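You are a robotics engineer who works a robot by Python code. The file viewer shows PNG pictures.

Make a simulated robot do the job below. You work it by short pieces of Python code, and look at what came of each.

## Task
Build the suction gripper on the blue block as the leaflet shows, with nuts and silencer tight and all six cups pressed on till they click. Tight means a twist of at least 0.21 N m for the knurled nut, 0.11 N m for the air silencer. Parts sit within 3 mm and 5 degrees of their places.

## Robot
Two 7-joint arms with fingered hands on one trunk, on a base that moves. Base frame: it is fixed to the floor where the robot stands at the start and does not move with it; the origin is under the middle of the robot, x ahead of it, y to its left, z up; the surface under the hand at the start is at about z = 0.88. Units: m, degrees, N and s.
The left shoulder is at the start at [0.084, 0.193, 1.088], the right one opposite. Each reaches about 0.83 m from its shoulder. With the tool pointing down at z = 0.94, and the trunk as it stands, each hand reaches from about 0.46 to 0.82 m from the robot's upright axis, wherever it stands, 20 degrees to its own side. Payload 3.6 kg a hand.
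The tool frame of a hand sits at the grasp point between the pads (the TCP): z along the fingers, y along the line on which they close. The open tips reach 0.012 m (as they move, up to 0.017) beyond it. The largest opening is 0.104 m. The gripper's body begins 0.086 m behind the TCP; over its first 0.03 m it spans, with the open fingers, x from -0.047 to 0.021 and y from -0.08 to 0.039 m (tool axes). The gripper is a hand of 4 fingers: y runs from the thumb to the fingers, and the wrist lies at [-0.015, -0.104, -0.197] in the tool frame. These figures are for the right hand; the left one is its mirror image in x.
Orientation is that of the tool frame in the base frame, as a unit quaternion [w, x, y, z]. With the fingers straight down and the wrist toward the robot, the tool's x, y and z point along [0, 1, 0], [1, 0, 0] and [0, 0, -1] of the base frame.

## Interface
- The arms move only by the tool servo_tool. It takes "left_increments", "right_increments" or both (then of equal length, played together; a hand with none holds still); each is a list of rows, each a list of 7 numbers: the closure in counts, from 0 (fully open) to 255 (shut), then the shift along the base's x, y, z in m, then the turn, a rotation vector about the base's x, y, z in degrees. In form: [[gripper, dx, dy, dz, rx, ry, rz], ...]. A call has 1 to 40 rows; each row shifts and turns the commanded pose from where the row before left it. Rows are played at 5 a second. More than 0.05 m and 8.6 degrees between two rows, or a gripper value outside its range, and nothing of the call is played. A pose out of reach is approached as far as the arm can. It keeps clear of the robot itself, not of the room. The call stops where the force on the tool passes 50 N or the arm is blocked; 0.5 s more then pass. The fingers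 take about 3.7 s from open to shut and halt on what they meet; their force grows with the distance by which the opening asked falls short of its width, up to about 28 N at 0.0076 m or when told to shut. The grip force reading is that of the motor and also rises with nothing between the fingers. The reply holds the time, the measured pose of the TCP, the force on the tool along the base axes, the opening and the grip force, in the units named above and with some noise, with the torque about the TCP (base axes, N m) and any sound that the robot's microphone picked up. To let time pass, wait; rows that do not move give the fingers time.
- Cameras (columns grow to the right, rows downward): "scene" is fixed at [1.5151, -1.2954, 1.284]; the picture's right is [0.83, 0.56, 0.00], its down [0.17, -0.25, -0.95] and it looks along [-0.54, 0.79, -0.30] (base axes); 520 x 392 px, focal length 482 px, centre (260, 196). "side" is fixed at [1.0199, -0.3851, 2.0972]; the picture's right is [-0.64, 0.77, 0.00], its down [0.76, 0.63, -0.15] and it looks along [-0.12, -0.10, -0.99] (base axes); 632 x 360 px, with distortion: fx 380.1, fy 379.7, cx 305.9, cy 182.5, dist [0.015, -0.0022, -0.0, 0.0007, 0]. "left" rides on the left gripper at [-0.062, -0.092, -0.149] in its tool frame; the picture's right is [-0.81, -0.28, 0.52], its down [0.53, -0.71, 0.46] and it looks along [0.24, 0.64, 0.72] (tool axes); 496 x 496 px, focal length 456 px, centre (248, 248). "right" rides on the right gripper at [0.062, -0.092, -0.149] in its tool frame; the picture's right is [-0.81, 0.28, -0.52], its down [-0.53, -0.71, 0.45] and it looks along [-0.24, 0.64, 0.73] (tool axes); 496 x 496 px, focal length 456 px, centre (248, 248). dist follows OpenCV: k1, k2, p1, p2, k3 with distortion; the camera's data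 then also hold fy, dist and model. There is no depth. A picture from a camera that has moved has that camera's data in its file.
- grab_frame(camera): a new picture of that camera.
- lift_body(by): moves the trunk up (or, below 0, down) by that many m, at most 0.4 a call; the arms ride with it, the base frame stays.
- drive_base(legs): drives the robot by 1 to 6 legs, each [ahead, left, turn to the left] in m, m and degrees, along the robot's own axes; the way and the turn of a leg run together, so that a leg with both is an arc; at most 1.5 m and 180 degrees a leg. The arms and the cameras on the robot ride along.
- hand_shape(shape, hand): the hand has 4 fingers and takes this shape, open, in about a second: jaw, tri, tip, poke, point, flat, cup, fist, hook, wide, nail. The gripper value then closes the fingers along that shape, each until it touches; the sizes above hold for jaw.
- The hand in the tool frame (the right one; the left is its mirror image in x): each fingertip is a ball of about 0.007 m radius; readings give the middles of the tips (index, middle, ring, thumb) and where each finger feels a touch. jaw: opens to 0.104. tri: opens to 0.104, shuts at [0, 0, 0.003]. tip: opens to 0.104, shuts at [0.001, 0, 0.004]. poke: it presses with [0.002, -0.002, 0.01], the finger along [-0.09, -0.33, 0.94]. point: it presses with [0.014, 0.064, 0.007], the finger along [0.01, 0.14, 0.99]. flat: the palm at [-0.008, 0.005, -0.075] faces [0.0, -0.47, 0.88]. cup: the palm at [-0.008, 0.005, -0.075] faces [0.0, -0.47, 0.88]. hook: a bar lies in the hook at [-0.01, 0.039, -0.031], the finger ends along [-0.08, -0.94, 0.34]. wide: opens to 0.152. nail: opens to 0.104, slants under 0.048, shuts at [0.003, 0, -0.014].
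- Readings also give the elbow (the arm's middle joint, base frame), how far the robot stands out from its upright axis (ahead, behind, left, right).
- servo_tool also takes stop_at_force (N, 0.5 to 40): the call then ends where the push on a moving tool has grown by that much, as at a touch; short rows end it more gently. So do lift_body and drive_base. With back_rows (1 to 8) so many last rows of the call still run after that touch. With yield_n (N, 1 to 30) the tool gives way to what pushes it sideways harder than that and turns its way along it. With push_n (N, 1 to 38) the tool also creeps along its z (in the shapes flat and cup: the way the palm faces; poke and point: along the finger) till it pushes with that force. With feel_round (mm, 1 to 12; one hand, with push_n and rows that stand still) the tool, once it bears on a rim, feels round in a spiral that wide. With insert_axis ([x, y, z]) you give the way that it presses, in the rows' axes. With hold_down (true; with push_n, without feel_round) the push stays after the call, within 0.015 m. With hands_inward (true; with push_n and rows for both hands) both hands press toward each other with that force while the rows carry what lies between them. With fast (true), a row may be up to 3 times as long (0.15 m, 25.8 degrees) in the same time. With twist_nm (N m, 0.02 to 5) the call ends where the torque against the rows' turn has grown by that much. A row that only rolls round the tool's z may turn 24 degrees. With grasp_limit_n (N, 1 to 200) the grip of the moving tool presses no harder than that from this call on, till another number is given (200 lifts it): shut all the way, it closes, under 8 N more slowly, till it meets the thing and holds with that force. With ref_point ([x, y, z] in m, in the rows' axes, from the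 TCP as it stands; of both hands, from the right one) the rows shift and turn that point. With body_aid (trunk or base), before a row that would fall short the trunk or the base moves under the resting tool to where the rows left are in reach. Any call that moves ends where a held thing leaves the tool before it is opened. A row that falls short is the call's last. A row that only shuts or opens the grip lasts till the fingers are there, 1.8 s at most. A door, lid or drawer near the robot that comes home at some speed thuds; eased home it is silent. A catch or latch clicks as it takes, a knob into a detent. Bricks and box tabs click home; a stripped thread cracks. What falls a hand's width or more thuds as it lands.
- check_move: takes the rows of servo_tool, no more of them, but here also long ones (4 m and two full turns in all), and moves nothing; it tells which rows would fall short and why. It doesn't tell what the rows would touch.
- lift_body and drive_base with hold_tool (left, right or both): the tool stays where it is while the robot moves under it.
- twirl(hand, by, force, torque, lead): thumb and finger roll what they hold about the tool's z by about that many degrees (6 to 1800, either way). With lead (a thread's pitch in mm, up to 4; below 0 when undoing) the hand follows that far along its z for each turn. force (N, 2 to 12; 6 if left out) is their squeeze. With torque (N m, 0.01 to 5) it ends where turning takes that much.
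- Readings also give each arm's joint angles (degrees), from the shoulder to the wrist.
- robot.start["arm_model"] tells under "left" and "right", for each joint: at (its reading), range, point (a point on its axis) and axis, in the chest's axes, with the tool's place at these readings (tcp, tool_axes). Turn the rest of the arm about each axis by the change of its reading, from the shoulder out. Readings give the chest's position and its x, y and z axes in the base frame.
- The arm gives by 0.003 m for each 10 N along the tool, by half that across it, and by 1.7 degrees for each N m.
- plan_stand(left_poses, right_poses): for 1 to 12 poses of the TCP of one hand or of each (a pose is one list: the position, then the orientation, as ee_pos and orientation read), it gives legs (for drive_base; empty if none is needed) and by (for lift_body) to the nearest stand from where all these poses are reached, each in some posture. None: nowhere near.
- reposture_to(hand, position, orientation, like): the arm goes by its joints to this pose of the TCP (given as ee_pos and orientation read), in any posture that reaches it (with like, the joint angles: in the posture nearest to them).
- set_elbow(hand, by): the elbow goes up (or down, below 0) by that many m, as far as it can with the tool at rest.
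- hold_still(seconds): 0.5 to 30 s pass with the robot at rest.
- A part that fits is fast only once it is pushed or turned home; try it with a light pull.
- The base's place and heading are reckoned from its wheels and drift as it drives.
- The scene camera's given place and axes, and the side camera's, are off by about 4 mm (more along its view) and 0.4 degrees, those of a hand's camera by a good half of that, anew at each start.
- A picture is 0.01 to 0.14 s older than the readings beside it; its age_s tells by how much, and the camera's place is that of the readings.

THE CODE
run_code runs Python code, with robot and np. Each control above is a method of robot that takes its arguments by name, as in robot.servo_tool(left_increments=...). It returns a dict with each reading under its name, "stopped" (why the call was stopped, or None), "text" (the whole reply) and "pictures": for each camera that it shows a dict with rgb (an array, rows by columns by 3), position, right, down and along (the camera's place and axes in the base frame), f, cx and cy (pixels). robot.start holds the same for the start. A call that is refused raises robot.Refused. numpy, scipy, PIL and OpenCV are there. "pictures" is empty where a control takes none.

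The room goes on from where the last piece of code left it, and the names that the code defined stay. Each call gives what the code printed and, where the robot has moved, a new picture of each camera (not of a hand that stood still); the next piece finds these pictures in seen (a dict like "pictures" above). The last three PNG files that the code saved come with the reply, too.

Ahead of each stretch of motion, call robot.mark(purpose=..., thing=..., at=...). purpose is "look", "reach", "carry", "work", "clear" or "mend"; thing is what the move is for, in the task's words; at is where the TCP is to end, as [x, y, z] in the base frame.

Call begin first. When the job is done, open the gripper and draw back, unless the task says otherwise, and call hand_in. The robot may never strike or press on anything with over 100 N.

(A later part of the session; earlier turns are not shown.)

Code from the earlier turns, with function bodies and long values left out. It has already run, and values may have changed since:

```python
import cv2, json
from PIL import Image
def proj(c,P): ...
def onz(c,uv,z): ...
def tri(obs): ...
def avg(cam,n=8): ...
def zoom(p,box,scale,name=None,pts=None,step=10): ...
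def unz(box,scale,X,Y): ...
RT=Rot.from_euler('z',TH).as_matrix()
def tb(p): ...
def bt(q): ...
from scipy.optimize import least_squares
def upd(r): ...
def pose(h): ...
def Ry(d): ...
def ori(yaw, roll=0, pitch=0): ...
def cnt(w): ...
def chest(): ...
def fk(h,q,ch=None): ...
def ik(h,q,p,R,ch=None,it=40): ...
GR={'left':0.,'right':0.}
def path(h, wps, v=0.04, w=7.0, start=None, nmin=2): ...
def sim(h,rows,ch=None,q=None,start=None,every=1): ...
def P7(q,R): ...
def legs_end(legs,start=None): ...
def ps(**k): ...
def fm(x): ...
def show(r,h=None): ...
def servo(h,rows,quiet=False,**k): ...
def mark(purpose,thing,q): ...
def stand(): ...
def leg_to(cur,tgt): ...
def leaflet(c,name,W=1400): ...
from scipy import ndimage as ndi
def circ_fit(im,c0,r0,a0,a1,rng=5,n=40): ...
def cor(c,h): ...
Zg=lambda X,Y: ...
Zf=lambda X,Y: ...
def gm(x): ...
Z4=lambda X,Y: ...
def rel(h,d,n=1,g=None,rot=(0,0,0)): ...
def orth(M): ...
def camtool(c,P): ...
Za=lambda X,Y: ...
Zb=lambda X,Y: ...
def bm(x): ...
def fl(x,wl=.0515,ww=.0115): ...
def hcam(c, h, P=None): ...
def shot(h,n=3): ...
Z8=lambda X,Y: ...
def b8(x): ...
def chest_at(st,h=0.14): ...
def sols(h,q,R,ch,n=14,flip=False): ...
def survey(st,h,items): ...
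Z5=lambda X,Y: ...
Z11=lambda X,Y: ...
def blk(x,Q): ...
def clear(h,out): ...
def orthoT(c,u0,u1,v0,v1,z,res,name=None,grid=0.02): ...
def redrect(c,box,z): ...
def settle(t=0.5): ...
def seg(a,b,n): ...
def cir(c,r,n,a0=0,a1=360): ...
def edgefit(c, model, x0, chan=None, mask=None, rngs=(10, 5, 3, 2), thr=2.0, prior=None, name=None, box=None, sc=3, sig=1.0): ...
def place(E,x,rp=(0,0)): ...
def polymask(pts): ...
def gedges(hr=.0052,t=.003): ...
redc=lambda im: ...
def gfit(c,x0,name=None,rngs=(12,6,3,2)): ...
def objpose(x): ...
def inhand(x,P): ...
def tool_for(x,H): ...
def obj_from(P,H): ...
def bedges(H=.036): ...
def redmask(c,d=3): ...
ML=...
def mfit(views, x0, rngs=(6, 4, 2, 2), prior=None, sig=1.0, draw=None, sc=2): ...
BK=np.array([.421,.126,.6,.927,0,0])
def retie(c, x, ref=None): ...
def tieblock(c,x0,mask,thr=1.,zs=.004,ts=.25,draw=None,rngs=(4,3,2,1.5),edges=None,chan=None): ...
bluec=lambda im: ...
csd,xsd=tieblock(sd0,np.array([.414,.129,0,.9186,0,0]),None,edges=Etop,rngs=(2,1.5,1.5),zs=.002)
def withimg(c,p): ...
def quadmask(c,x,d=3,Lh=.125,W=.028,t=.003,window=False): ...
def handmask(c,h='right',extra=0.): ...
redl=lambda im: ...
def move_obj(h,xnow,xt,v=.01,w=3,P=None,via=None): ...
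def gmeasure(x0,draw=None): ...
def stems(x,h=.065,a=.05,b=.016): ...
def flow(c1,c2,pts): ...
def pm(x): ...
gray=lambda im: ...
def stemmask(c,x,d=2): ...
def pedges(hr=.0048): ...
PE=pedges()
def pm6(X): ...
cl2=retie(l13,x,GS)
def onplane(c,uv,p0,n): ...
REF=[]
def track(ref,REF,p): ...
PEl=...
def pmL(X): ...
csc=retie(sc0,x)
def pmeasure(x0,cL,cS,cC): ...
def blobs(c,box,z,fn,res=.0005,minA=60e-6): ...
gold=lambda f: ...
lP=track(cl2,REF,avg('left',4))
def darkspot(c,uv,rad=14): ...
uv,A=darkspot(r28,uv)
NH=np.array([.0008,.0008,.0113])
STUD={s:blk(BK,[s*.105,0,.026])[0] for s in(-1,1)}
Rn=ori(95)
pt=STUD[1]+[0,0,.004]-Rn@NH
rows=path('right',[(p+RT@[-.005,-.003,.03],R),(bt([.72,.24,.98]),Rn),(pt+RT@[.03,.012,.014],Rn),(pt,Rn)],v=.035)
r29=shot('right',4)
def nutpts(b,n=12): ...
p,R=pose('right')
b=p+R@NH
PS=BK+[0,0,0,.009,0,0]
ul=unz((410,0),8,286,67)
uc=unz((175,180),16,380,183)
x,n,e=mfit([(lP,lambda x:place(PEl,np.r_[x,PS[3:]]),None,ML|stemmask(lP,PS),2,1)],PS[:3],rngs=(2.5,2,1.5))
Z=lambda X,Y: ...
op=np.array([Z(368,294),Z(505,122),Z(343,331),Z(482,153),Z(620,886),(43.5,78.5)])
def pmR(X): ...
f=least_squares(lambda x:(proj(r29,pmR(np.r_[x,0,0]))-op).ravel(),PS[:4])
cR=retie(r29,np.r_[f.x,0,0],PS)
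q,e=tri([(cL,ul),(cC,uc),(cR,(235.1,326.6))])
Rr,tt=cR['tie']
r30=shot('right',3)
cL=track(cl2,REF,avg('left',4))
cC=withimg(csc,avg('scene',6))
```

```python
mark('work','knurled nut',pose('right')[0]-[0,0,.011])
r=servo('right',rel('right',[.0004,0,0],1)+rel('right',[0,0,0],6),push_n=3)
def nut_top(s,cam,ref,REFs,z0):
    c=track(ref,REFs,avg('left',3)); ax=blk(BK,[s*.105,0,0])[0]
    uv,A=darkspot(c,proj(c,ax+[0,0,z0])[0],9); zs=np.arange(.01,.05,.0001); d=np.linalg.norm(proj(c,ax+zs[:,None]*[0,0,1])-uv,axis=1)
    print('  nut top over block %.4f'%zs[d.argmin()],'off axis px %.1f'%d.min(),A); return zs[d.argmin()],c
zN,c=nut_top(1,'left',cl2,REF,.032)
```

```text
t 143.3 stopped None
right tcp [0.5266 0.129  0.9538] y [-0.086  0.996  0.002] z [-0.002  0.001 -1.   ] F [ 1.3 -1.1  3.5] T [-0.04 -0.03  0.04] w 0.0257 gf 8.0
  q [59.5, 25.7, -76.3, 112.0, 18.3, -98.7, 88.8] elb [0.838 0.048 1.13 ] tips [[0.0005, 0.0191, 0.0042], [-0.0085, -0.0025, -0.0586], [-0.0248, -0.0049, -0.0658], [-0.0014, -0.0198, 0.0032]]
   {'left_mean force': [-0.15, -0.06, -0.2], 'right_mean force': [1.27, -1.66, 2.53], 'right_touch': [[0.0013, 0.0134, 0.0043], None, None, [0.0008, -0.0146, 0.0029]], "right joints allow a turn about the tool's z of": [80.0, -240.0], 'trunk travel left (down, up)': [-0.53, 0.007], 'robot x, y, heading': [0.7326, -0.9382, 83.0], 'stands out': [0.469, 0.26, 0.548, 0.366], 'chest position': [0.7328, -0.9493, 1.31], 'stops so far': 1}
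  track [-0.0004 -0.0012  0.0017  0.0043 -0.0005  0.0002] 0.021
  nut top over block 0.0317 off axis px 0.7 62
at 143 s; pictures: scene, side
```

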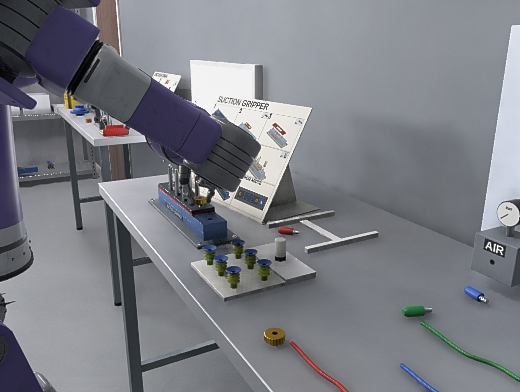

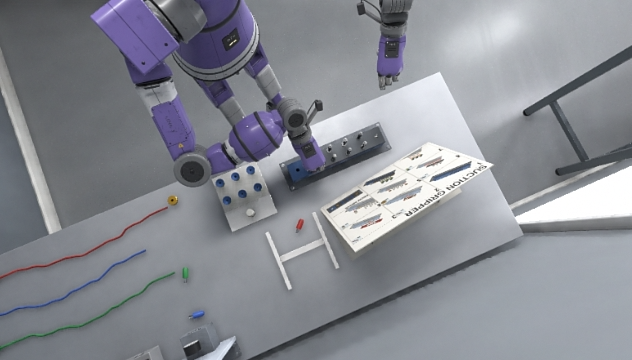

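```python
r=show(robot.twirl(hand='right',by=360,force=6,torque=0.12,lead=1.25),'right')
zN,c=nut_top(1,'left',cl2,REF,.030)
Image.fromarray(np.hstack([zoom(c,(410,0,496,80),6),zoom(avg('scene',4),(180,180,220,220),12),zoom(avg('right',2),(170,270,290,390),4)])).save('b.png')
```

```text
t 163.8 stopped None
right tcp [0.5268 0.1302 0.9506] y [-0.086  0.996 -0.   ] z [-0.002 -0.001 -1.   ] F [-0.  -0.6  0.6] T [-0.01 -0.02 -0.01] w 0.0308 gf 0.1
  q [59.3, 25.6, -76.4, 111.7, 18.2, -98.5, 88.7] elb [0.836 0.046 1.125] tips [[0.0069, 0.0219, 0.0043], [-0.008, -0.0034, -0.0505], [-0.0247, -0.0068, -0.0595], [-0.0074, -0.0225, 0.0029]]
   {'trunk travel left (down, up)': [-0.53, 0.007], 'robot x, y, heading': [0.7326, -0.9382, 83.0], 'stands out': [0.473, 0.26, 0.548, 0.365], 'chest position': [0.7327, -0.949, 1.31], 'stops so far': 1, 'fingers rolled': 362.0, 'strokes': 10}
  track [-0.0006 -0.001   0.0016  0.0045 -0.0004  0.0003] 0.021
  nut top over block 0.0302 off axis px 0.2 70
at 164 s; pictures: scene, right, side, b.png
```

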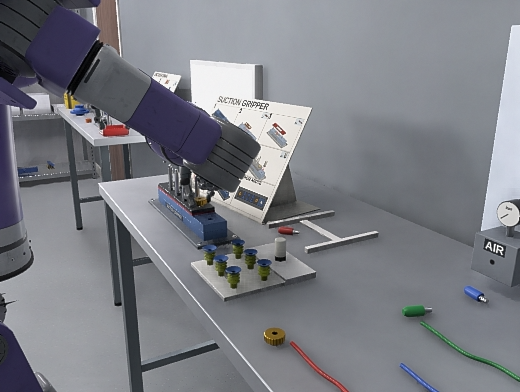

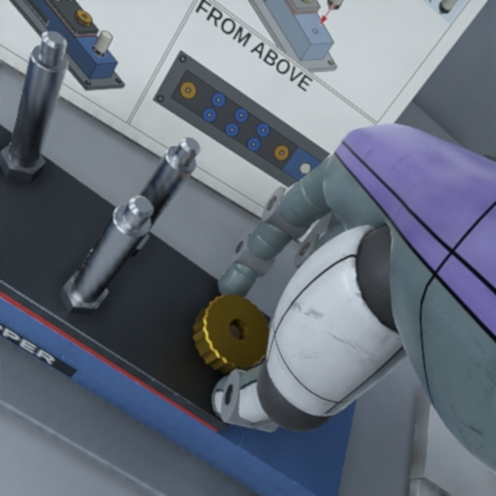

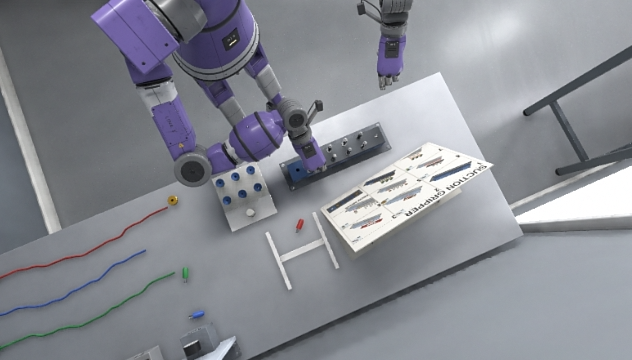

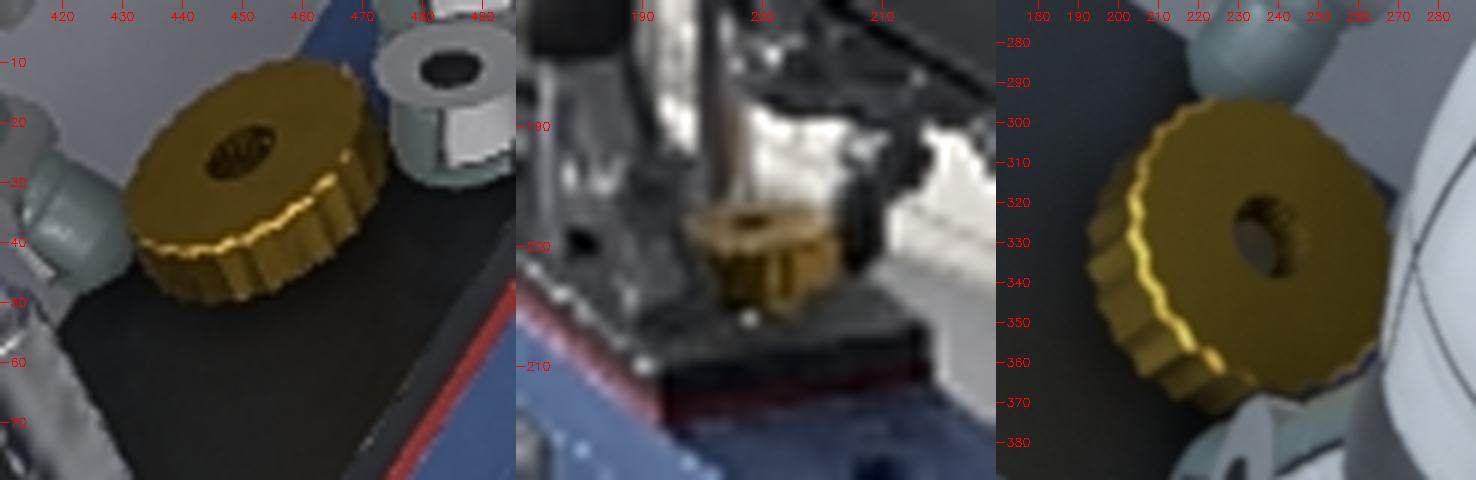

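```python
r=show(robot.twirl(hand='right',by=1080,force=6,torque=0.1,lead=0.8),'right')
zN,c=nut_top(1,'left',cl2,REF,.027)
Image.fromarray(np.hstack([zoom(c,(410,0,496,80),6),zoom(avg('scene',4),(180,180,220,220),12),zoom(avg('right',2),(170,270,290,390),4)])).save('b.png')
```

```text
t 219.7 stopped the twist at the wrist rose to the torque asked for
right tcp [0.5256 0.1316 0.9495] y [0.41  0.912 0.004] z [-0.     0.004 -1.   ] F [-0.4 -0.9 -0.2] T [0.01 0.   0.  ] w 0.0431 gf 0.2
  q [57.0, 14.9, -72.1, 101.0, 15.3, -116.3, 107.9] elb [0.782 0.035 1.107] tips [[0.0, 0.0264, 0.004], [-0.0091, -0.0044, -0.0478], [-0.0253, -0.0069, -0.0556], [0.0008, -0.0314, 0.0035]]
   {'left_mean force': [-0.02, 0.16, -0.08], 'right_mean force': [0.35, -0.38, 0.58], 'right_touch': [None, None, None, [0.0043, -0.0338, 0.0117]], 'trunk travel left (down, up)': [-0.53, 0.006], 'robot x, y, heading': [0.7326, -0.9382, 83.0], 'stands out': [0.469, 0.26, 0.548, 0.307], 'chest position': [0.7327, -0.9491, 1.3101], 'stops so far': 1, 'fingers rolled': 824.0, 'strokes': 22}
  track [-0.0005 -0.0011  0.0017  0.0046 -0.0005  0.0004] 0.02
  nut top over block 0.0268 off axis px 3.3 183
at 220 s; pictures: scene, right, side, b.png
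```

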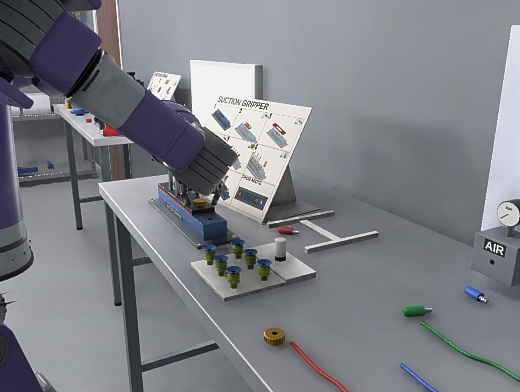

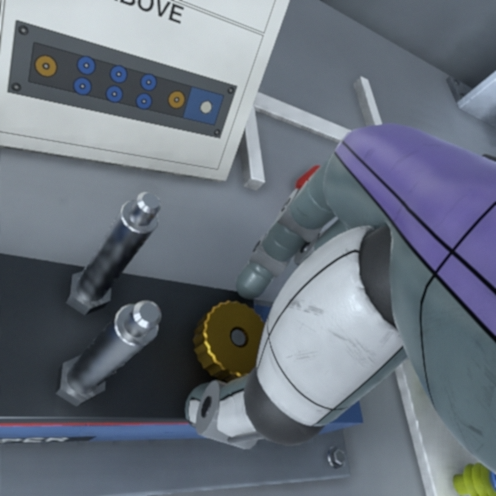

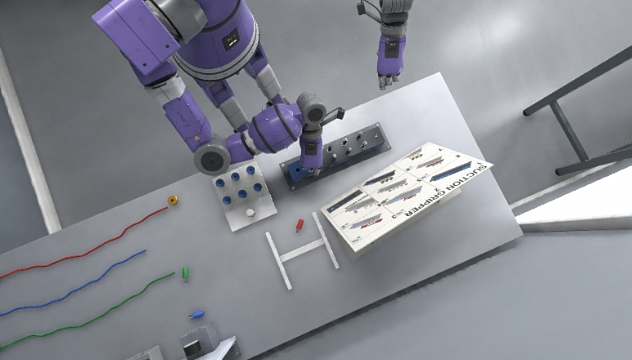

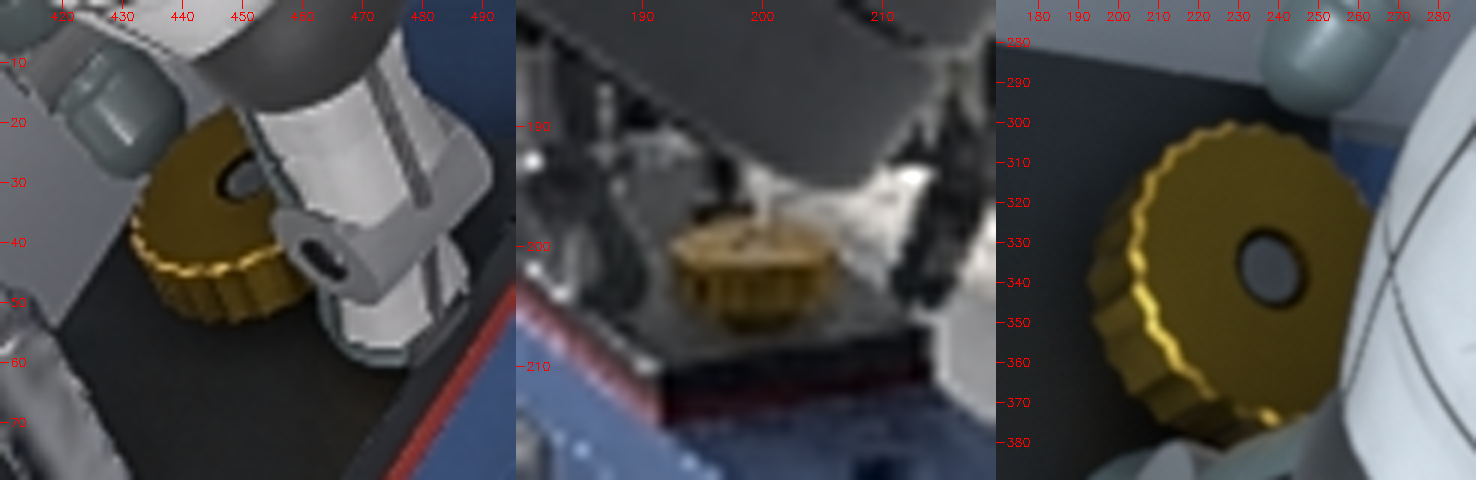

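```python
r31=shot('right',3); p,R=pose('right'); ax=onz(r31,(238.7,336.3),p[2]+.0045); print(tb(ax),R.T@(ax-p))
AXR=bt([.5268,.1297,0])   # where the TCP stood while rolling
def turn(h,deg,step): n=int(round(abs(deg)/step)); return rel(h,[0,0,0],n,rot=(0,0,deg))
mark('work','knurled nut',AXR+[0,0,.9525])
GR['right']=cnt(.043)
r=servo('right',path('right',[(AXR+[0,0,.9525],ori(78)),(AXR+[0,0,.9525],ori(118))],w=8),quiet=True); print(r['stopped'],r.get('right_touch'))
r=servo('right',rel('right',[0,0,0],3,g=255),grasp_limit_n=24)
r32=shot('right',3)
```

```text
[0.524  0.1279 0.954 ] [ 0.     -0.0041 -0.0045]
None None
t 224.1 stopped None
right tcp [0.5266 0.1303 0.9515] y [-0.468  0.884  0.002] z [ 0.001  0.003 -1.   ] F [2.9 1.2 0. ] T [ 0.   -0.01 -0.03] w 0.0222 gf 23.9
  q [62.6, 33.9, -79.6, 115.1, 23.9, -80.0, 71.8] elb [0.879 0.055 1.148] tips [[-0.0002, 0.0183, 0.0041], [-0.008, -0.0033, -0.0555], [-0.0249, -0.0057, -0.0636], [0.0003, -0.0184, 0.0025]]
   {'left_mean force': [0.18, -0.05, -0.03], 'right_mean force': [1.07, -0.21, -0.13], 'right_touch': [[0.0018, 0.0152, 0.0039], None, None, [0.0013, -0.0143, 0.003]], "right joints allow a turn about the tool's z of": [110.0, -220.0], 'trunk travel left (down, up)': [-0.53, 0.006], 'robot x, y, heading': [0.7327, -0.9382, 83.0], 'stands out': [0.467, 0.26, 0.548, 0.408], 'chest position': [0.7327, -0.9488, 1.3097], 'stops so far': 1}
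at 224 s; pictures: scene, right, side
```

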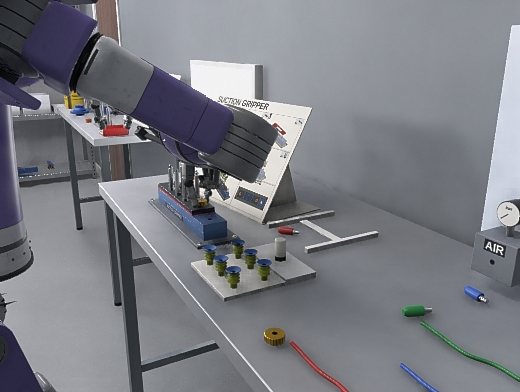

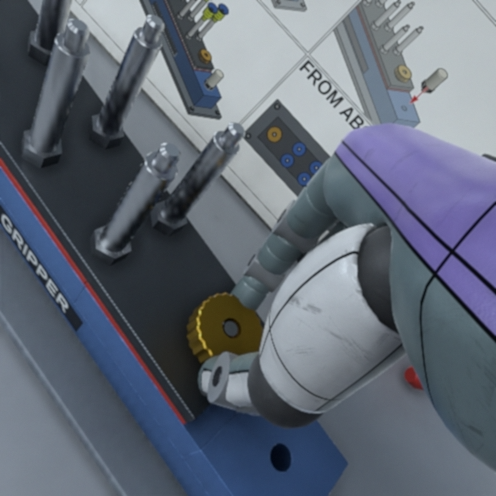

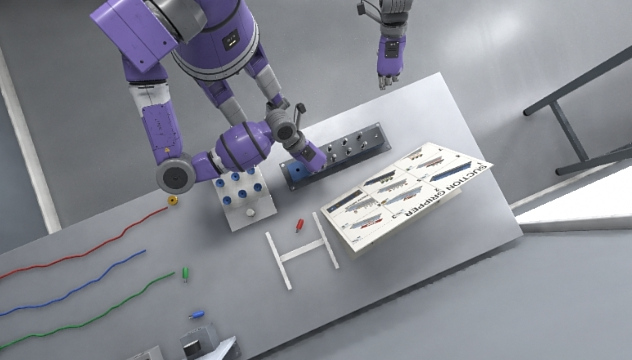

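```python
p,R=pose('right'); rp=[float(a) for a in R@[.0015,0,0]]
r=servo('right',turn('right',-40,2),twist_nm=0.28,ref_point=rp)
r33=shot('right',3)
Image.fromarray(np.hstack([zoom(r32,(170,260,290,420),5),zoom(r33,(170,260,290,420),5)])).save('b.png')
```

```text
t 229.6 stopped stopped in row 13 (right hand): the torque grew by the amount asked; the commanded pose is now the measured one
right tcp [0.5323 0.1291 0.9502] y [-0.06   0.998  0.   ] z [ 0.01   0.001 -1.   ] F [12.  -1.3  0.4] T [-0.03 -0.04  0.09] w 0.0211 gf 24.2
  q [59.0, 25.7, -76.1, 111.9, 18.0, -100.1, 89.3] elb [0.837 0.047 1.125] tips [[-0.0002, 0.0167, 0.003], [-0.0078, -0.0028, -0.058], [-0.0255, -0.0042, -0.066], [0.0019, -0.0179, 0.0031]]
   {'right_touch': [[0.0019, 0.0132, 0.0032], None, None, [0.0038, -0.0139, 0.0034]], "right joints allow a turn about the tool's z of": [80.0, -250.0], 'trunk travel left (down, up)': [-0.529, 0.007], 'robot x, y, heading': [0.7327, -0.9382, 82.9], 'stands out': [0.466, 0.26, 0.547, 0.367], 'chest position': [0.733, -0.9494, 1.3097], 'stops so far': 1, 'stopped in row 13 (right hand)': 'the torque grew by the amount asked; the commanded pose is now the measured one'}
at 230 s; pictures: scene, right, side, b.png
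```

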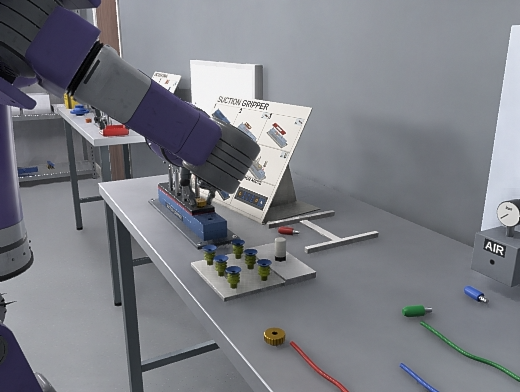

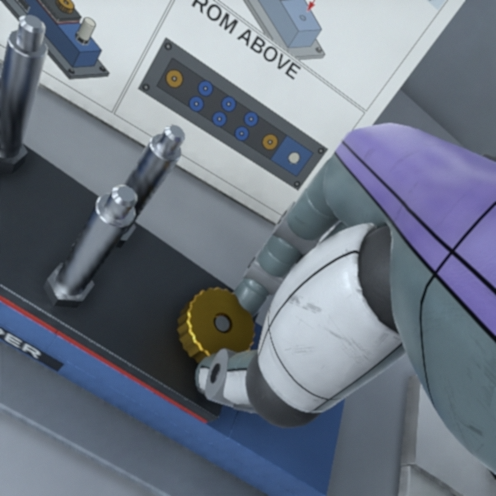

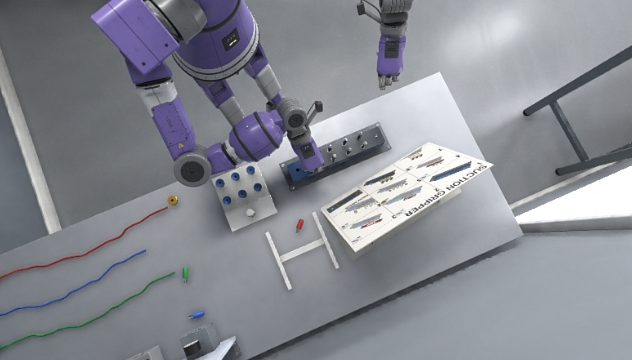

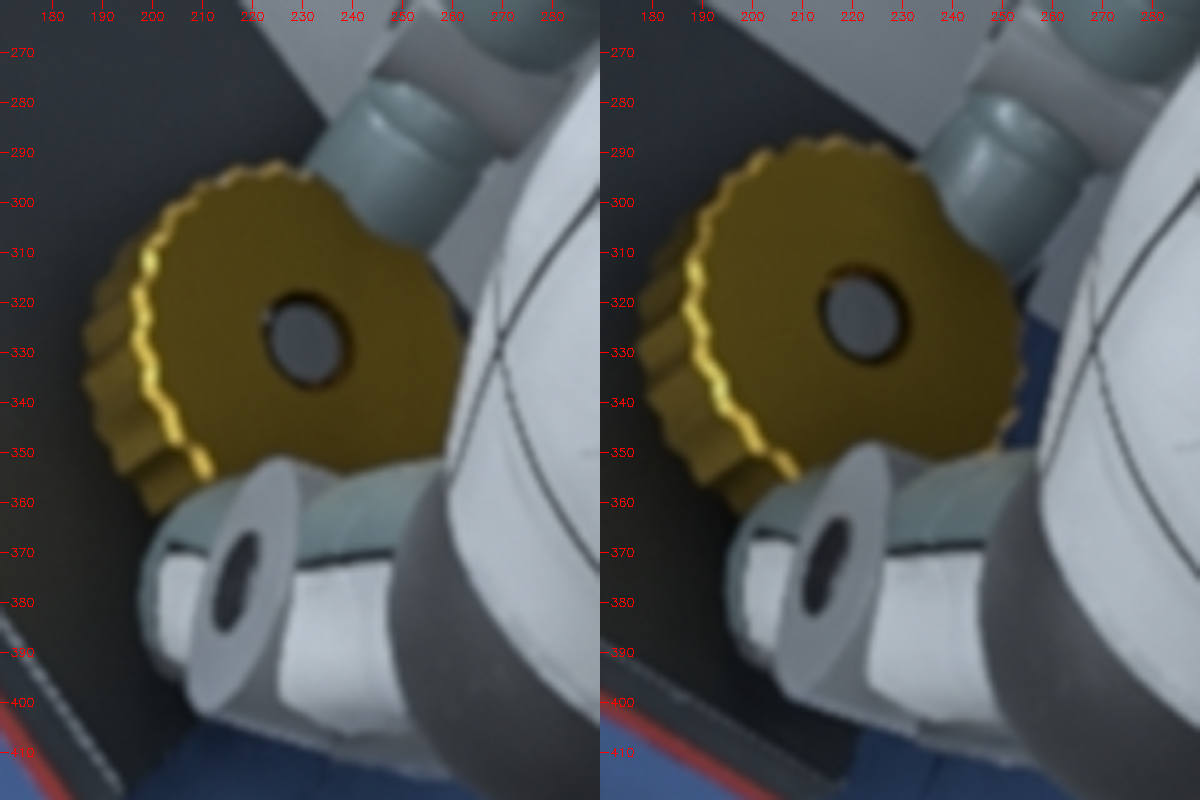

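```python
AXR=bt([.5255,.1293,0])
mark('work','knurled nut',AXR+[0,0,.952])
r=servo('right',rel('right',[-.002,0,.0005],1,g=cnt(.045)),quiet=True); print(r['stopped'])
r=upd(robot.hand_shape(shape='tri',hand='right')); GR['right']=0.; print(r['stopped'],r.get('right_touch'))
r=servo('right',path('right',[(AXR+[0,0,.952],ori(106),cnt(.045))],w=5),quiet=True); print(r['stopped'],r.get('right_touch'))
r=servo('right',rel('right',[0,0,0],4,g=255),grasp_limit_n=26)
r34=shot('right',3)
```

```text
None
None None
None None
t 237.7 stopped None
right tcp [0.5251 0.1281 0.95  ] y [-0.273  0.962 -0.002] z [ 0.003 -0.001 -1.   ] F [ 1.1 -0.8 -0.3] T [-0.    0.03  0.  ] w 0.0232 gf 18.2
  q [59.8, 29.2, -77.0, 113.8, 19.8, -90.7, 80.3] elb [0.856 0.05  1.132] tips [[0.0078, 0.0193, 0.0045], [-0.009, 0.0179, 0.0027], [-0.0247, -0.0062, -0.0632], [0.0005, -0.0194, 0.003]]
   {'left_mean force': [0.0, -0.14, 0.11], 'right_mean force': [0.15, -0.08, 0.09], 'right_touch': [[0.0074, 0.0139, 0.0045], [-0.0063, 0.0141, 0.0034], None, [0.0011, -0.0139, 0.0035]], "right joints allow a turn about the tool's z of": [100.0, -230.0], 'trunk travel left (down, up)': [-0.529, 0.007], 'robot x, y, heading': [0.7327, -0.9382, 83.0], 'stands out': [0.477, 0.26, 0.548, 0.385], 'chest position': [0.7324, -0.9489, 1.3097], 'stops so far': 1}
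at 238 s; pictures: scene, right, side
```

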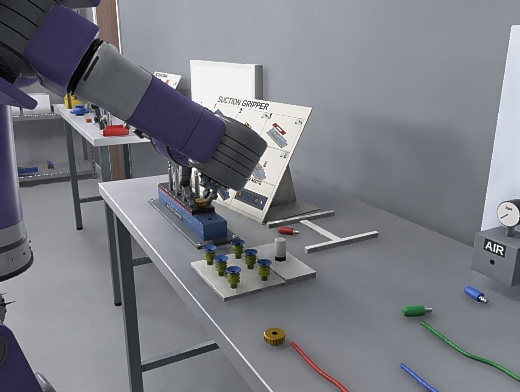

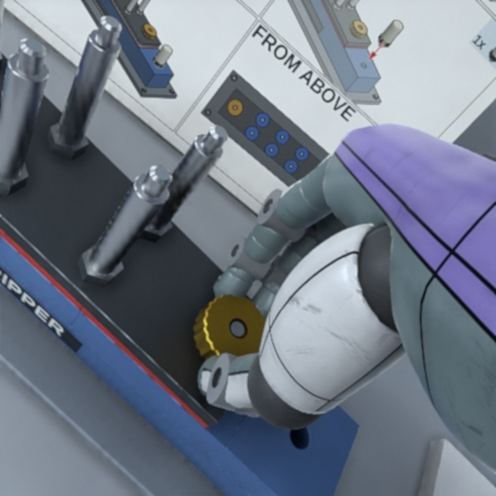

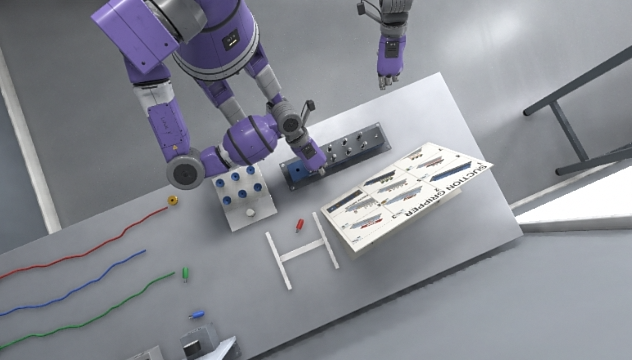

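```python
def tighten(h,tq,step=6,maxdeg=30,goal=None):
    tot=0
    while tot<maxdeg:
        r=servo(h,turn(h,-step,1.5),quiet=True,twist_nm=max(.03,tq-(0 if tot==0 else Tz))); tot+=step
        Tz=r[h+'_wrist_torque'][2]; M=RT.T@pose(h)[1]
        print(tot,'yaw %.1f'%np.degrees(np.arctan2(M[1,1],M[0,1])),'Tz',Tz,'F',(np.array(r[h+'_force'])@RT).round(1),'gf',r[h+'_grasp_force'],r['stopped'],[ (k,v) for k,v in r.items() if 'sound' in k or 'heard' in k])
        if r['stopped'] or Tz>=(goal or tq-.02): break
    return r
r=tighten('right',.31); print(r['right_touch'],r['right_fingertips'])
r35=shot('right',3)
Image.fromarray(np.hstack([zoom(r34,(170,260,290,420),5),zoom(r35,(170,260,290,420),5)])).save('b.png')
```

```text
6 yaw 100.2 Tz -0.01 F [-1.6 -2.7  0.3] gf 26.0 None []
12 yaw 94.5 Tz 0.1 F [-1.3 -3.4  0.1] gf 25.7 None []
18 yaw 88.7 Tz 0.25 F [-4.8 -1.9 -0.9] gf 26.2 None []
24 yaw 83.1 Tz 0.33 F [-3.9 -2.1  0.5] gf 25.8 None []
[[0.0071, 0.0135, 0.0031], [-0.0078, 0.0134, 0.0032], None, [-0.0019, -0.0129, 0.0018]] [[0.0099, 0.0171, 0.0032], [-0.0094, 0.0175, 0.0029], [-0.0246, -0.0036, -0.0657], [-0.002, -0.0178, 0.002]]
at 243 s; pictures: scene, right, side, b.png
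```

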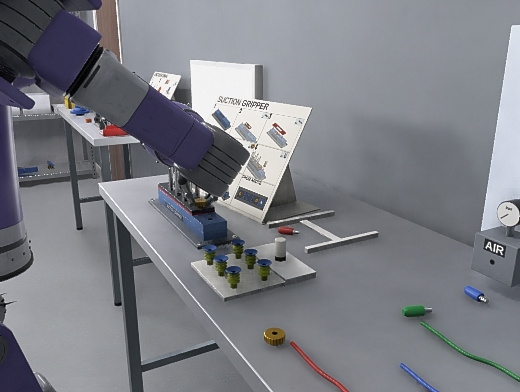

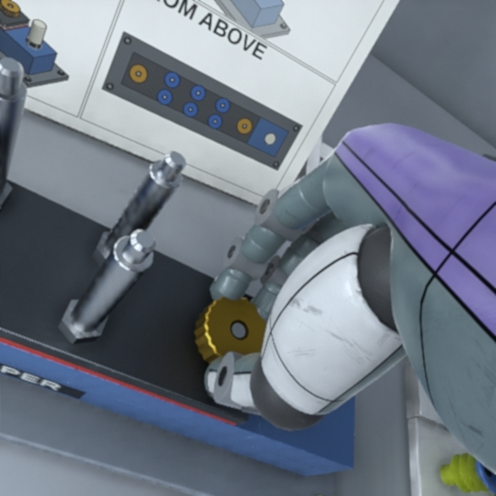

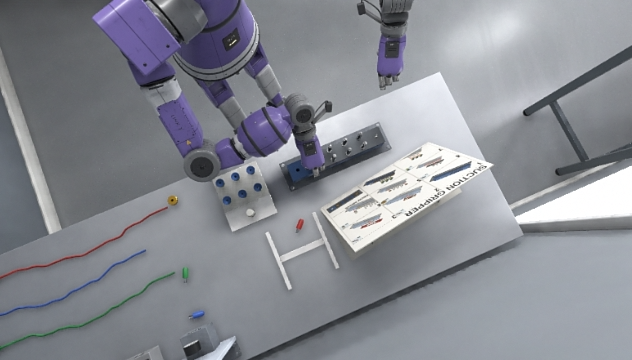

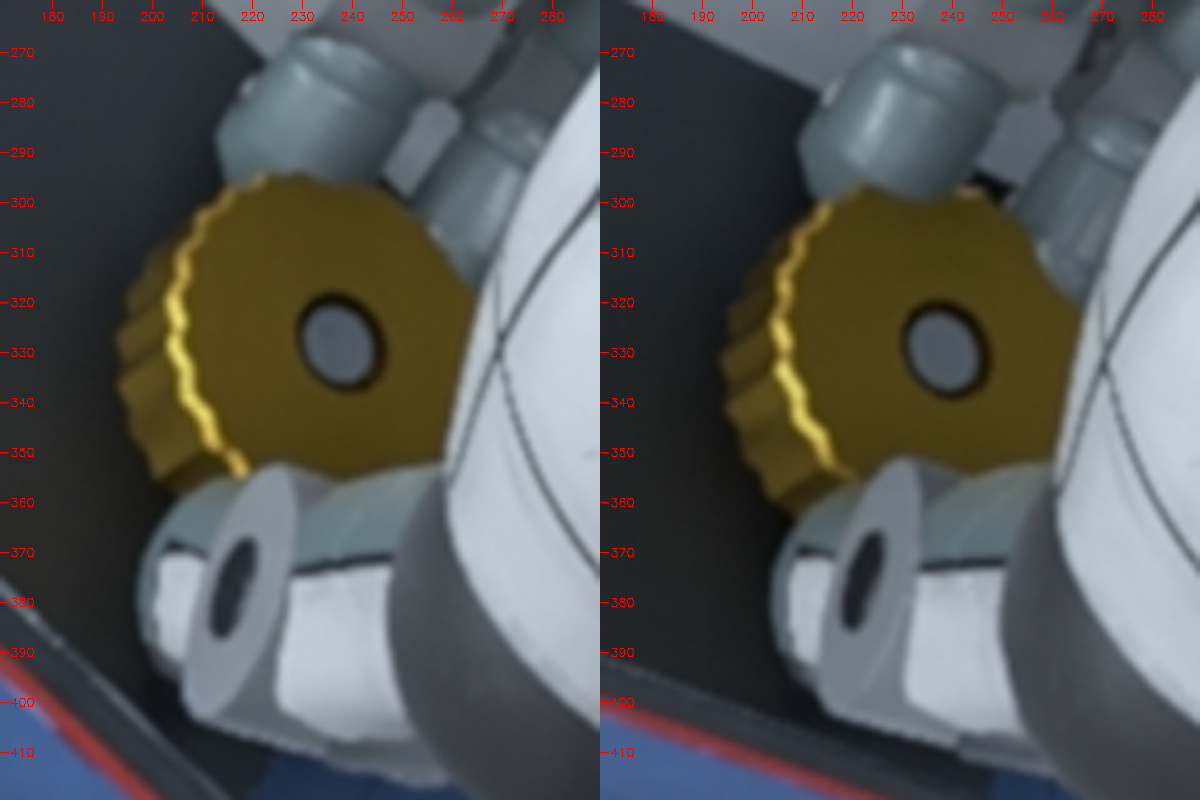

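```python
for i in range(3):
    r=settle(.5); print(r['right_wrist_torque'],r['right_mean force'])
def knurl(c,cen,a0,a1,rads=np.arange(.0135,.0156,.0003)):
    # phase of the 20 teeth round the nut's top rim, in the bench frame
    a=np.radians(np.arange(a0,a1,.5)); g=c['rgb'].astype(float)[...,:2].sum(2); prof=[]
    for rr in rads:
        uv=proj(c,cen+rr*np.stack([np.cos(a),np.sin(a),0*a],1)@RT.T); prof.append(ndi.map_coordinates(g,[uv[:,1],uv[:,0]],order=1))
    return np.array(prof)
r35=shot('right',4); a1=avg('left',4)
r=servo('right',rel('right',[0,0,0],2,g=cnt(.046)))
r36=shot('right',4); a2=avg('left',4)
Image.fromarray(np.hstack([zoom(r35,(180,280,280,390),7),zoom(r36,(180,280,280,390),7)])).save('b.png')
```

```text
[-0.02, -0.01, 0.31] [-3.36, 0.16, 0.27]
[-0.01, 0.0, 0.32] [-3.57, -0.14, 0.45]
[-0.03, 0.0, 0.36] [-2.82, 0.38, 0.47]
t 245.8 stopped None
right tcp [0.5244 0.1293 0.9523] y [0.136 0.991 0.   ] z [ 0.  0. -1.] F [-0.2  0.4  0.3] T [ 0.02  0.   -0.01] w 0.0474 gf 0.1
  q [57.7, 20.6, -74.0, 108.2, 15.9, -107.9, 96.7] elb [0.814 0.041 1.115] tips [[0.0091, 0.0304, 0.0036], [-0.0088, 0.0311, 0.0031], [-0.0244, -0.0072, -0.0559], [-0.0003, -0.031, 0.0033]]
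   {'left_mean force': [0.14, -0.08, -0.04], 'right_mean force': [-0.75, 0.33, -0.98], "right joints allow a turn about the tool's z of": [70.0, -260.0], 'trunk travel left (down, up)': [-0.529, 0.007], 'robot x, y, heading': [0.7326, -0.9382, 83.0], 'stands out': [0.48, 0.26, 0.548, 0.339], 'chest position': [0.7315, -0.9483, 1.3112], 'stops so far': 1}
at 246 s; pictures: scene, right, side, b.png
```

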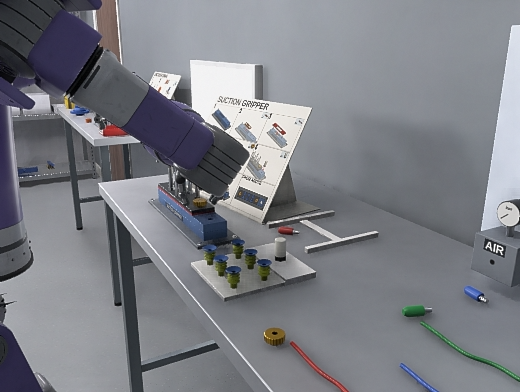

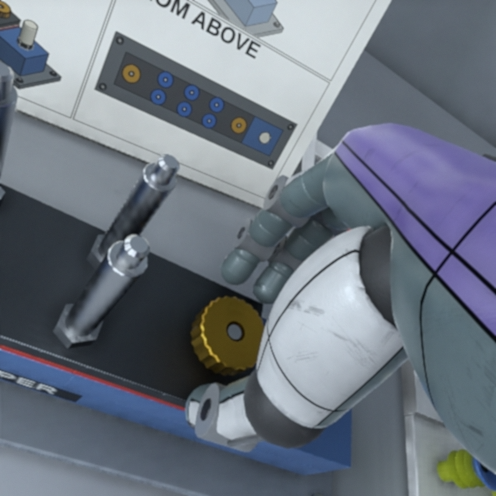

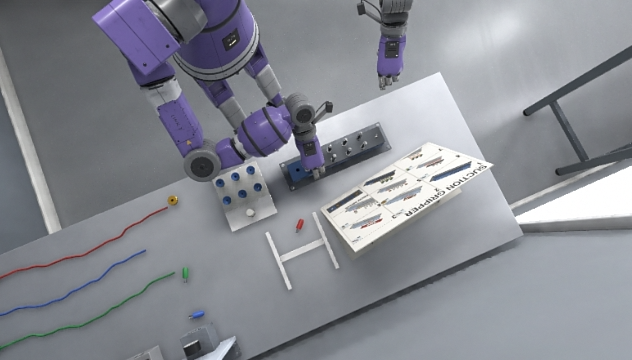

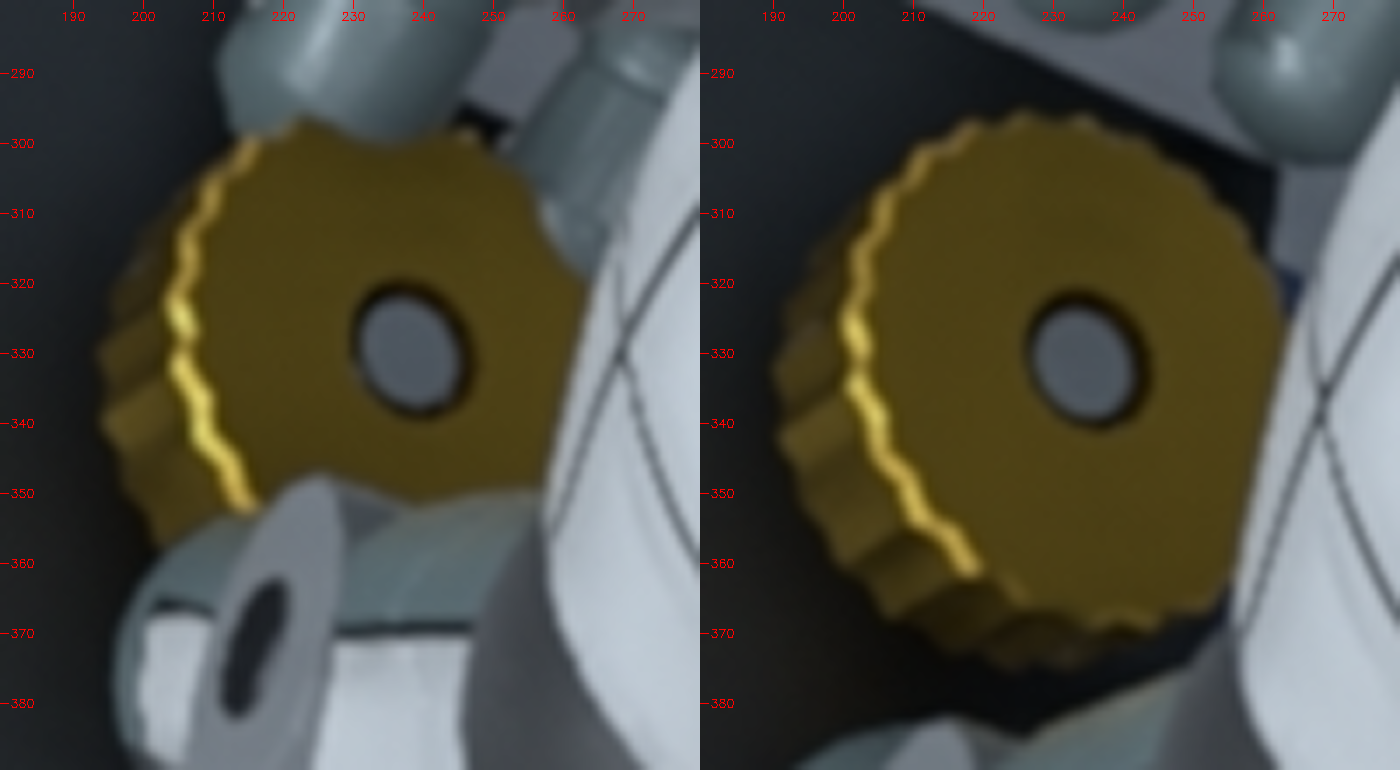

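```python
def knurl_phase(c,uv0,ztop=.954):
    f=c['rgb'].astype(float); Y,X=np.mgrid[:496,:496]; m=((X-uv0[0])**2+(Y-uv0[1])**2<13**2)&(f[...,2]>f[...,0])&(f[...,2]>45)
    cen=onz(c,(X[m].mean(),Y[m].mean()),ztop); d=tb(c['position'])-tb(cen); a0=np.degrees(np.arctan2(d[1],d[0]))
    a=np.arange(a0-65,a0+18,.25); g=np.log(f[...,:2].sum(2)+5); prof=0
    for dz in(-.003,-.005,-.007):
        uv=proj(c,cen+[0,0,dz]+.0147*np.stack([np.cos(np.radians(a)),np.sin(np.radians(a)),0*a],1)@RT.T); prof=prof+ndi.map_coordinates(g,[uv[:,1],uv[:,0]],order=1)
    prof=(prof-ndi.gaussian_filter1d(prof,40))*np.hanning(len(a))
    amp={n:np.sum(prof*np.exp(1j*np.radians(a)*n)) for n in(18,20,22,24,26,28)}
    return {n:round(abs(v),1) for n,v in amp.items()},round(np.degrees(np.angle(amp[24]))/24%15,1)
for nm,c,uv0 in [('r31',r31,(238.7,336.3)),('r32',r32,(231,327)),('r33',r33,(222,322)),('r34',r34,(237,328)),('r35',r35,(238,330)),('r36',r36,(234.5,331))]: print(nm,knurl_phase(c,uv0))
```

```text
r31 ({18: np.float64(32.0), 20: np.float64(35.0), 22: np.float64(33.6), 24: np.float64(28.8), 26: np.float64(22.9), 28: np.float64(17.1)}, np.float64(1.5))
r32 ({18: np.float64(28.6), 20: np.float64(28.1), 22: np.float64(19.6), 24: np.float64(7.6), 26: np.float64(9.5), 28: np.float64(15.2)}, np.float64(4.1))
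r33 ({18: np.float64(29.4), 20: np.float64(34.4), 22: np.float64(33.2), 24: np.float64(28.2), 26: np.float64(22.7), 28: np.float64(17.3)}, np.float64(5.0))
r34 ({18: np.float64(23.6), 20: np.float64(26.2), 22: np.float64(21.0), 24: np.float64(12.3), 26: np.float64(11.4), 28: np.float64(13.8)}, np.float64(7.2))
r35 ({18: np.float64(26.7), 20: np.float64(29.5), 22: np.float64(29.1), 24: np.float64(24.8), 26: np.float64(18.0), 28: np.float64(12.0)}, np.float64(0.5))
r36 ({18: np.float64(33.6), 20: np.float64(32.4), 22: np.float64(27.4), 24: np.float64(21.4), 26: np.float64(17.1), 28: np.float64(14.1)}, np.float64(1.1))
at 246 s; pictures: none, as the robot has not moved
```

```python
def knurl_phase(c,uv0,ztop=.954):
    f=c['rgb'].astype(float); Y,X=np.mgrid[:496,:496]; m=((X-uv0[0])**2+(Y-uv0[1])**2<13**2)&(f[...,2]>f[...,0])&(f[...,2]>45)
    cen=onz(c,(X[m].mean(),Y[m].mean()),ztop); d=tb(c['position'])-tb(cen); a0=np.degrees(np.arctan2(d[1],d[0]))
    a=np.arange(a0-65,a0+18,.25); g=np.log(f[...,:2].sum(2)+5); prof=0
    for dz in(-.003,-.005,-.007):
        uv=proj(c,cen+[0,0,dz]+.0147*np.stack([np.cos(np.radians(a)),np.sin(np.radians(a)),0*a],1)@RT.T); prof=prof+ndi.map_coordinates(g,[uv[:,1],uv[:,0]],order=1)
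    prof=(prof-ndi.gaussian_filter1d(prof,40))*np.hanning(len(a)); z=np.sum(prof*np.exp(1j*np.radians(a)*20))
    q=tb(cen); im=orthoT(c,q[0]-.02,q[0]+.02,q[1]-.02,q[1]+.02,ztop,.0001,grid=0)[0][:400,:400].copy()
    for k in range(20): cv2.line(im,(int(200+120*np.cos(k*np.pi/10)),int(200-120*np.sin(k*np.pi/10))),(int(200+138*np.cos(k*np.pi/10)),int(200-138*np.sin(k*np.pi/10))),(0,255,255),1)
    return round(np.degrees(np.angle(z))/20%18,1),np.clip(im*1.6,0,255).astype(np.uint8)
ims=[]
for nm,c,uv0 in [('r31',r31,(238.7,336.3)),('r32',r32,(231,327)),('r33',r33,(222,322)),('r34',r34,(237,328)),('r35',r35,(238,330)),('r36',r36,(234.5,331))]:
    ph,im=knurl_phase(c,uv0); print(nm,ph); ims.append(im)
Image.fromarray(np.vstack([np.hstack(ims[:3]),np.hstack(ims[3:])])).save('k.png')
```

```text
r31 17.8
r32 11.0
r33 17.0
r34 17.5
r35 13.6
r36 14.1
at 246 s; pictures: k.png
```

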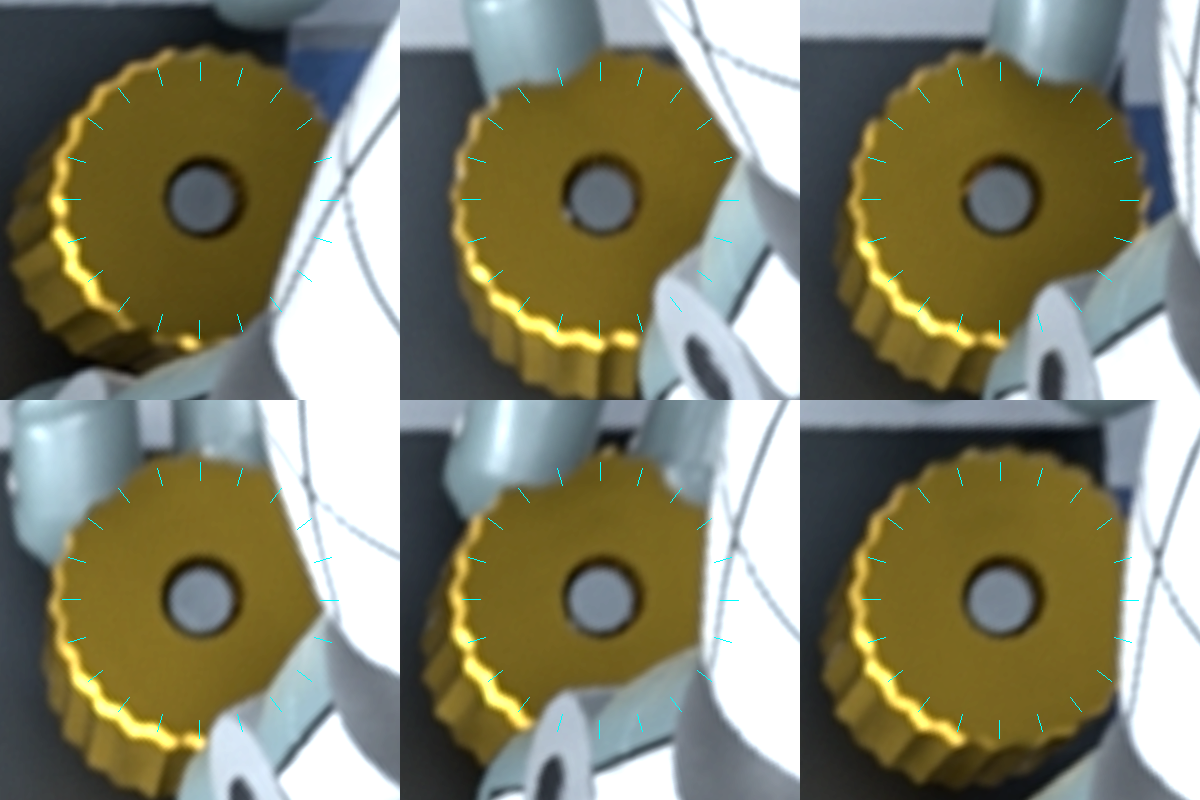

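```python
cS=withimg(csd,avg('side',4)); NU=blobs(cS,(.9,1.08,.0,.14),.898,lambda f:gold(f)&(f[...,1]>.6*f[...,0])&(f[...,1]<.93*f[...,0]),minA=4e-4); print(NU); na=NU[0]
p,R=pose('right'); Rn=ori(120)
mark('reach','knurled nut',bt([na[0],na[1],.895]))
rows=path('right',[(p+RT@[.004,0,.03],ori(88)),(bt([.62,.16,1.0]),ori(105)),(bt([.80,.155,.99]),Rn),(bt([na[0]-.015,na[1]+.01,.96]),Rn),(bt([na[0],na[1],.928]),Rn)],v=.04)
o=sim('right',rows,every=4); tx=robot.check_move(right_increments=rows+rel('right',[0,0,-.035]))['text']; print(tx)
if tx.startswith('every'):
    r=servo('right',rows)
    upd(robot.hand_shape(shape='tip',hand='right')); GR['right']=0.
    r37=shot('right',4); uv,A=darkspot(r37,proj(r37,bt([na[0],na[1],.898]))[0]); N2=onz(r37,uv,.898); print(uv,A,tb(N2))
    lN=track(cl2,REF,avg('left',4))
```

```text
[[0.9871 0.0584 0.0303]]
0 tcp [0.525 0.129 0.967] elb [0.816 0.046 1.123] wr [0.53  0.024 1.165] [  59.   22.  -73.  110.   17. -108.   95.] 0.0
4 tcp [0.646 0.16  1.   ] elb [0.979 0.029 1.184] wr [0.691 0.065 1.197] [ 59.  54. -68. 128.  30. -83.  72.] 0.0001
8 tcp [0.798 0.155 0.99 ] elb [ 1.094 -0.07   1.288] wr [0.863 0.072 1.187] [ 51.  88. -68. 130.  42. -43.  51.] 0.0001
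12 tcp [0.942 0.089 0.972] elb [ 1.113 -0.159  1.382] wr [1.007 0.006 1.169] [ 47. 113. -86. 127.  33. -10.  51.] 0.0002
15 tcp [0.987 0.058 0.928] elb [ 1.121 -0.184  1.357] wr [ 1.052 -0.024  1.125] [  63.  113. -109.  120.   25.   -2.   50.] 0.0001
every row is in reach
right fingertips at the last pose, as now bent (base frame): [[1.191, -0.767, 0.888], [1.209, -0.766, 0.889], [1.227, -0.802, 0.948], [1.203, -0.828, 0.889]]
t 249.4 stopped None
right tcp [0.9868 0.0582 0.9261] y [-0.497  0.867  0.002] z [-0.003  0.001 -1.   ] F [ 0.3  0.7 -0.2] T [0.02 0.02 0.02] w 0.0476 gf 0.0
  q [63.8, 113.2, -109.7, 119.9, 26.7, -2.0, 47.7] elb [ 1.119 -0.188  1.357] tips [[0.0091, 0.0304, 0.0036], [-0.0075, 0.0309, 0.0027], [-0.0244, -0.0072, -0.0559], [-0.0003, -0.031, 0.0033]]
   {"right joints allow a turn about the tool's z of": [130.0, -280.0], 'trunk travel left (down, up)': [-0.529, 0.007], 'robot x, y, heading': [0.7326, -0.9382, 83.0], 'stands out': [0.441, 0.26, 0.548, 0.585], 'chest position': [0.7312, -0.948, 1.3091], 'stops so far': 1}
[205.     353.3644] 225 [0.9872 0.0582 0.898 ]
  track [-0.0005 -0.0011  0.0016  0.0046 -0.0005  0.0003] 0.021
at 250 s; pictures: scene, right, side
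```

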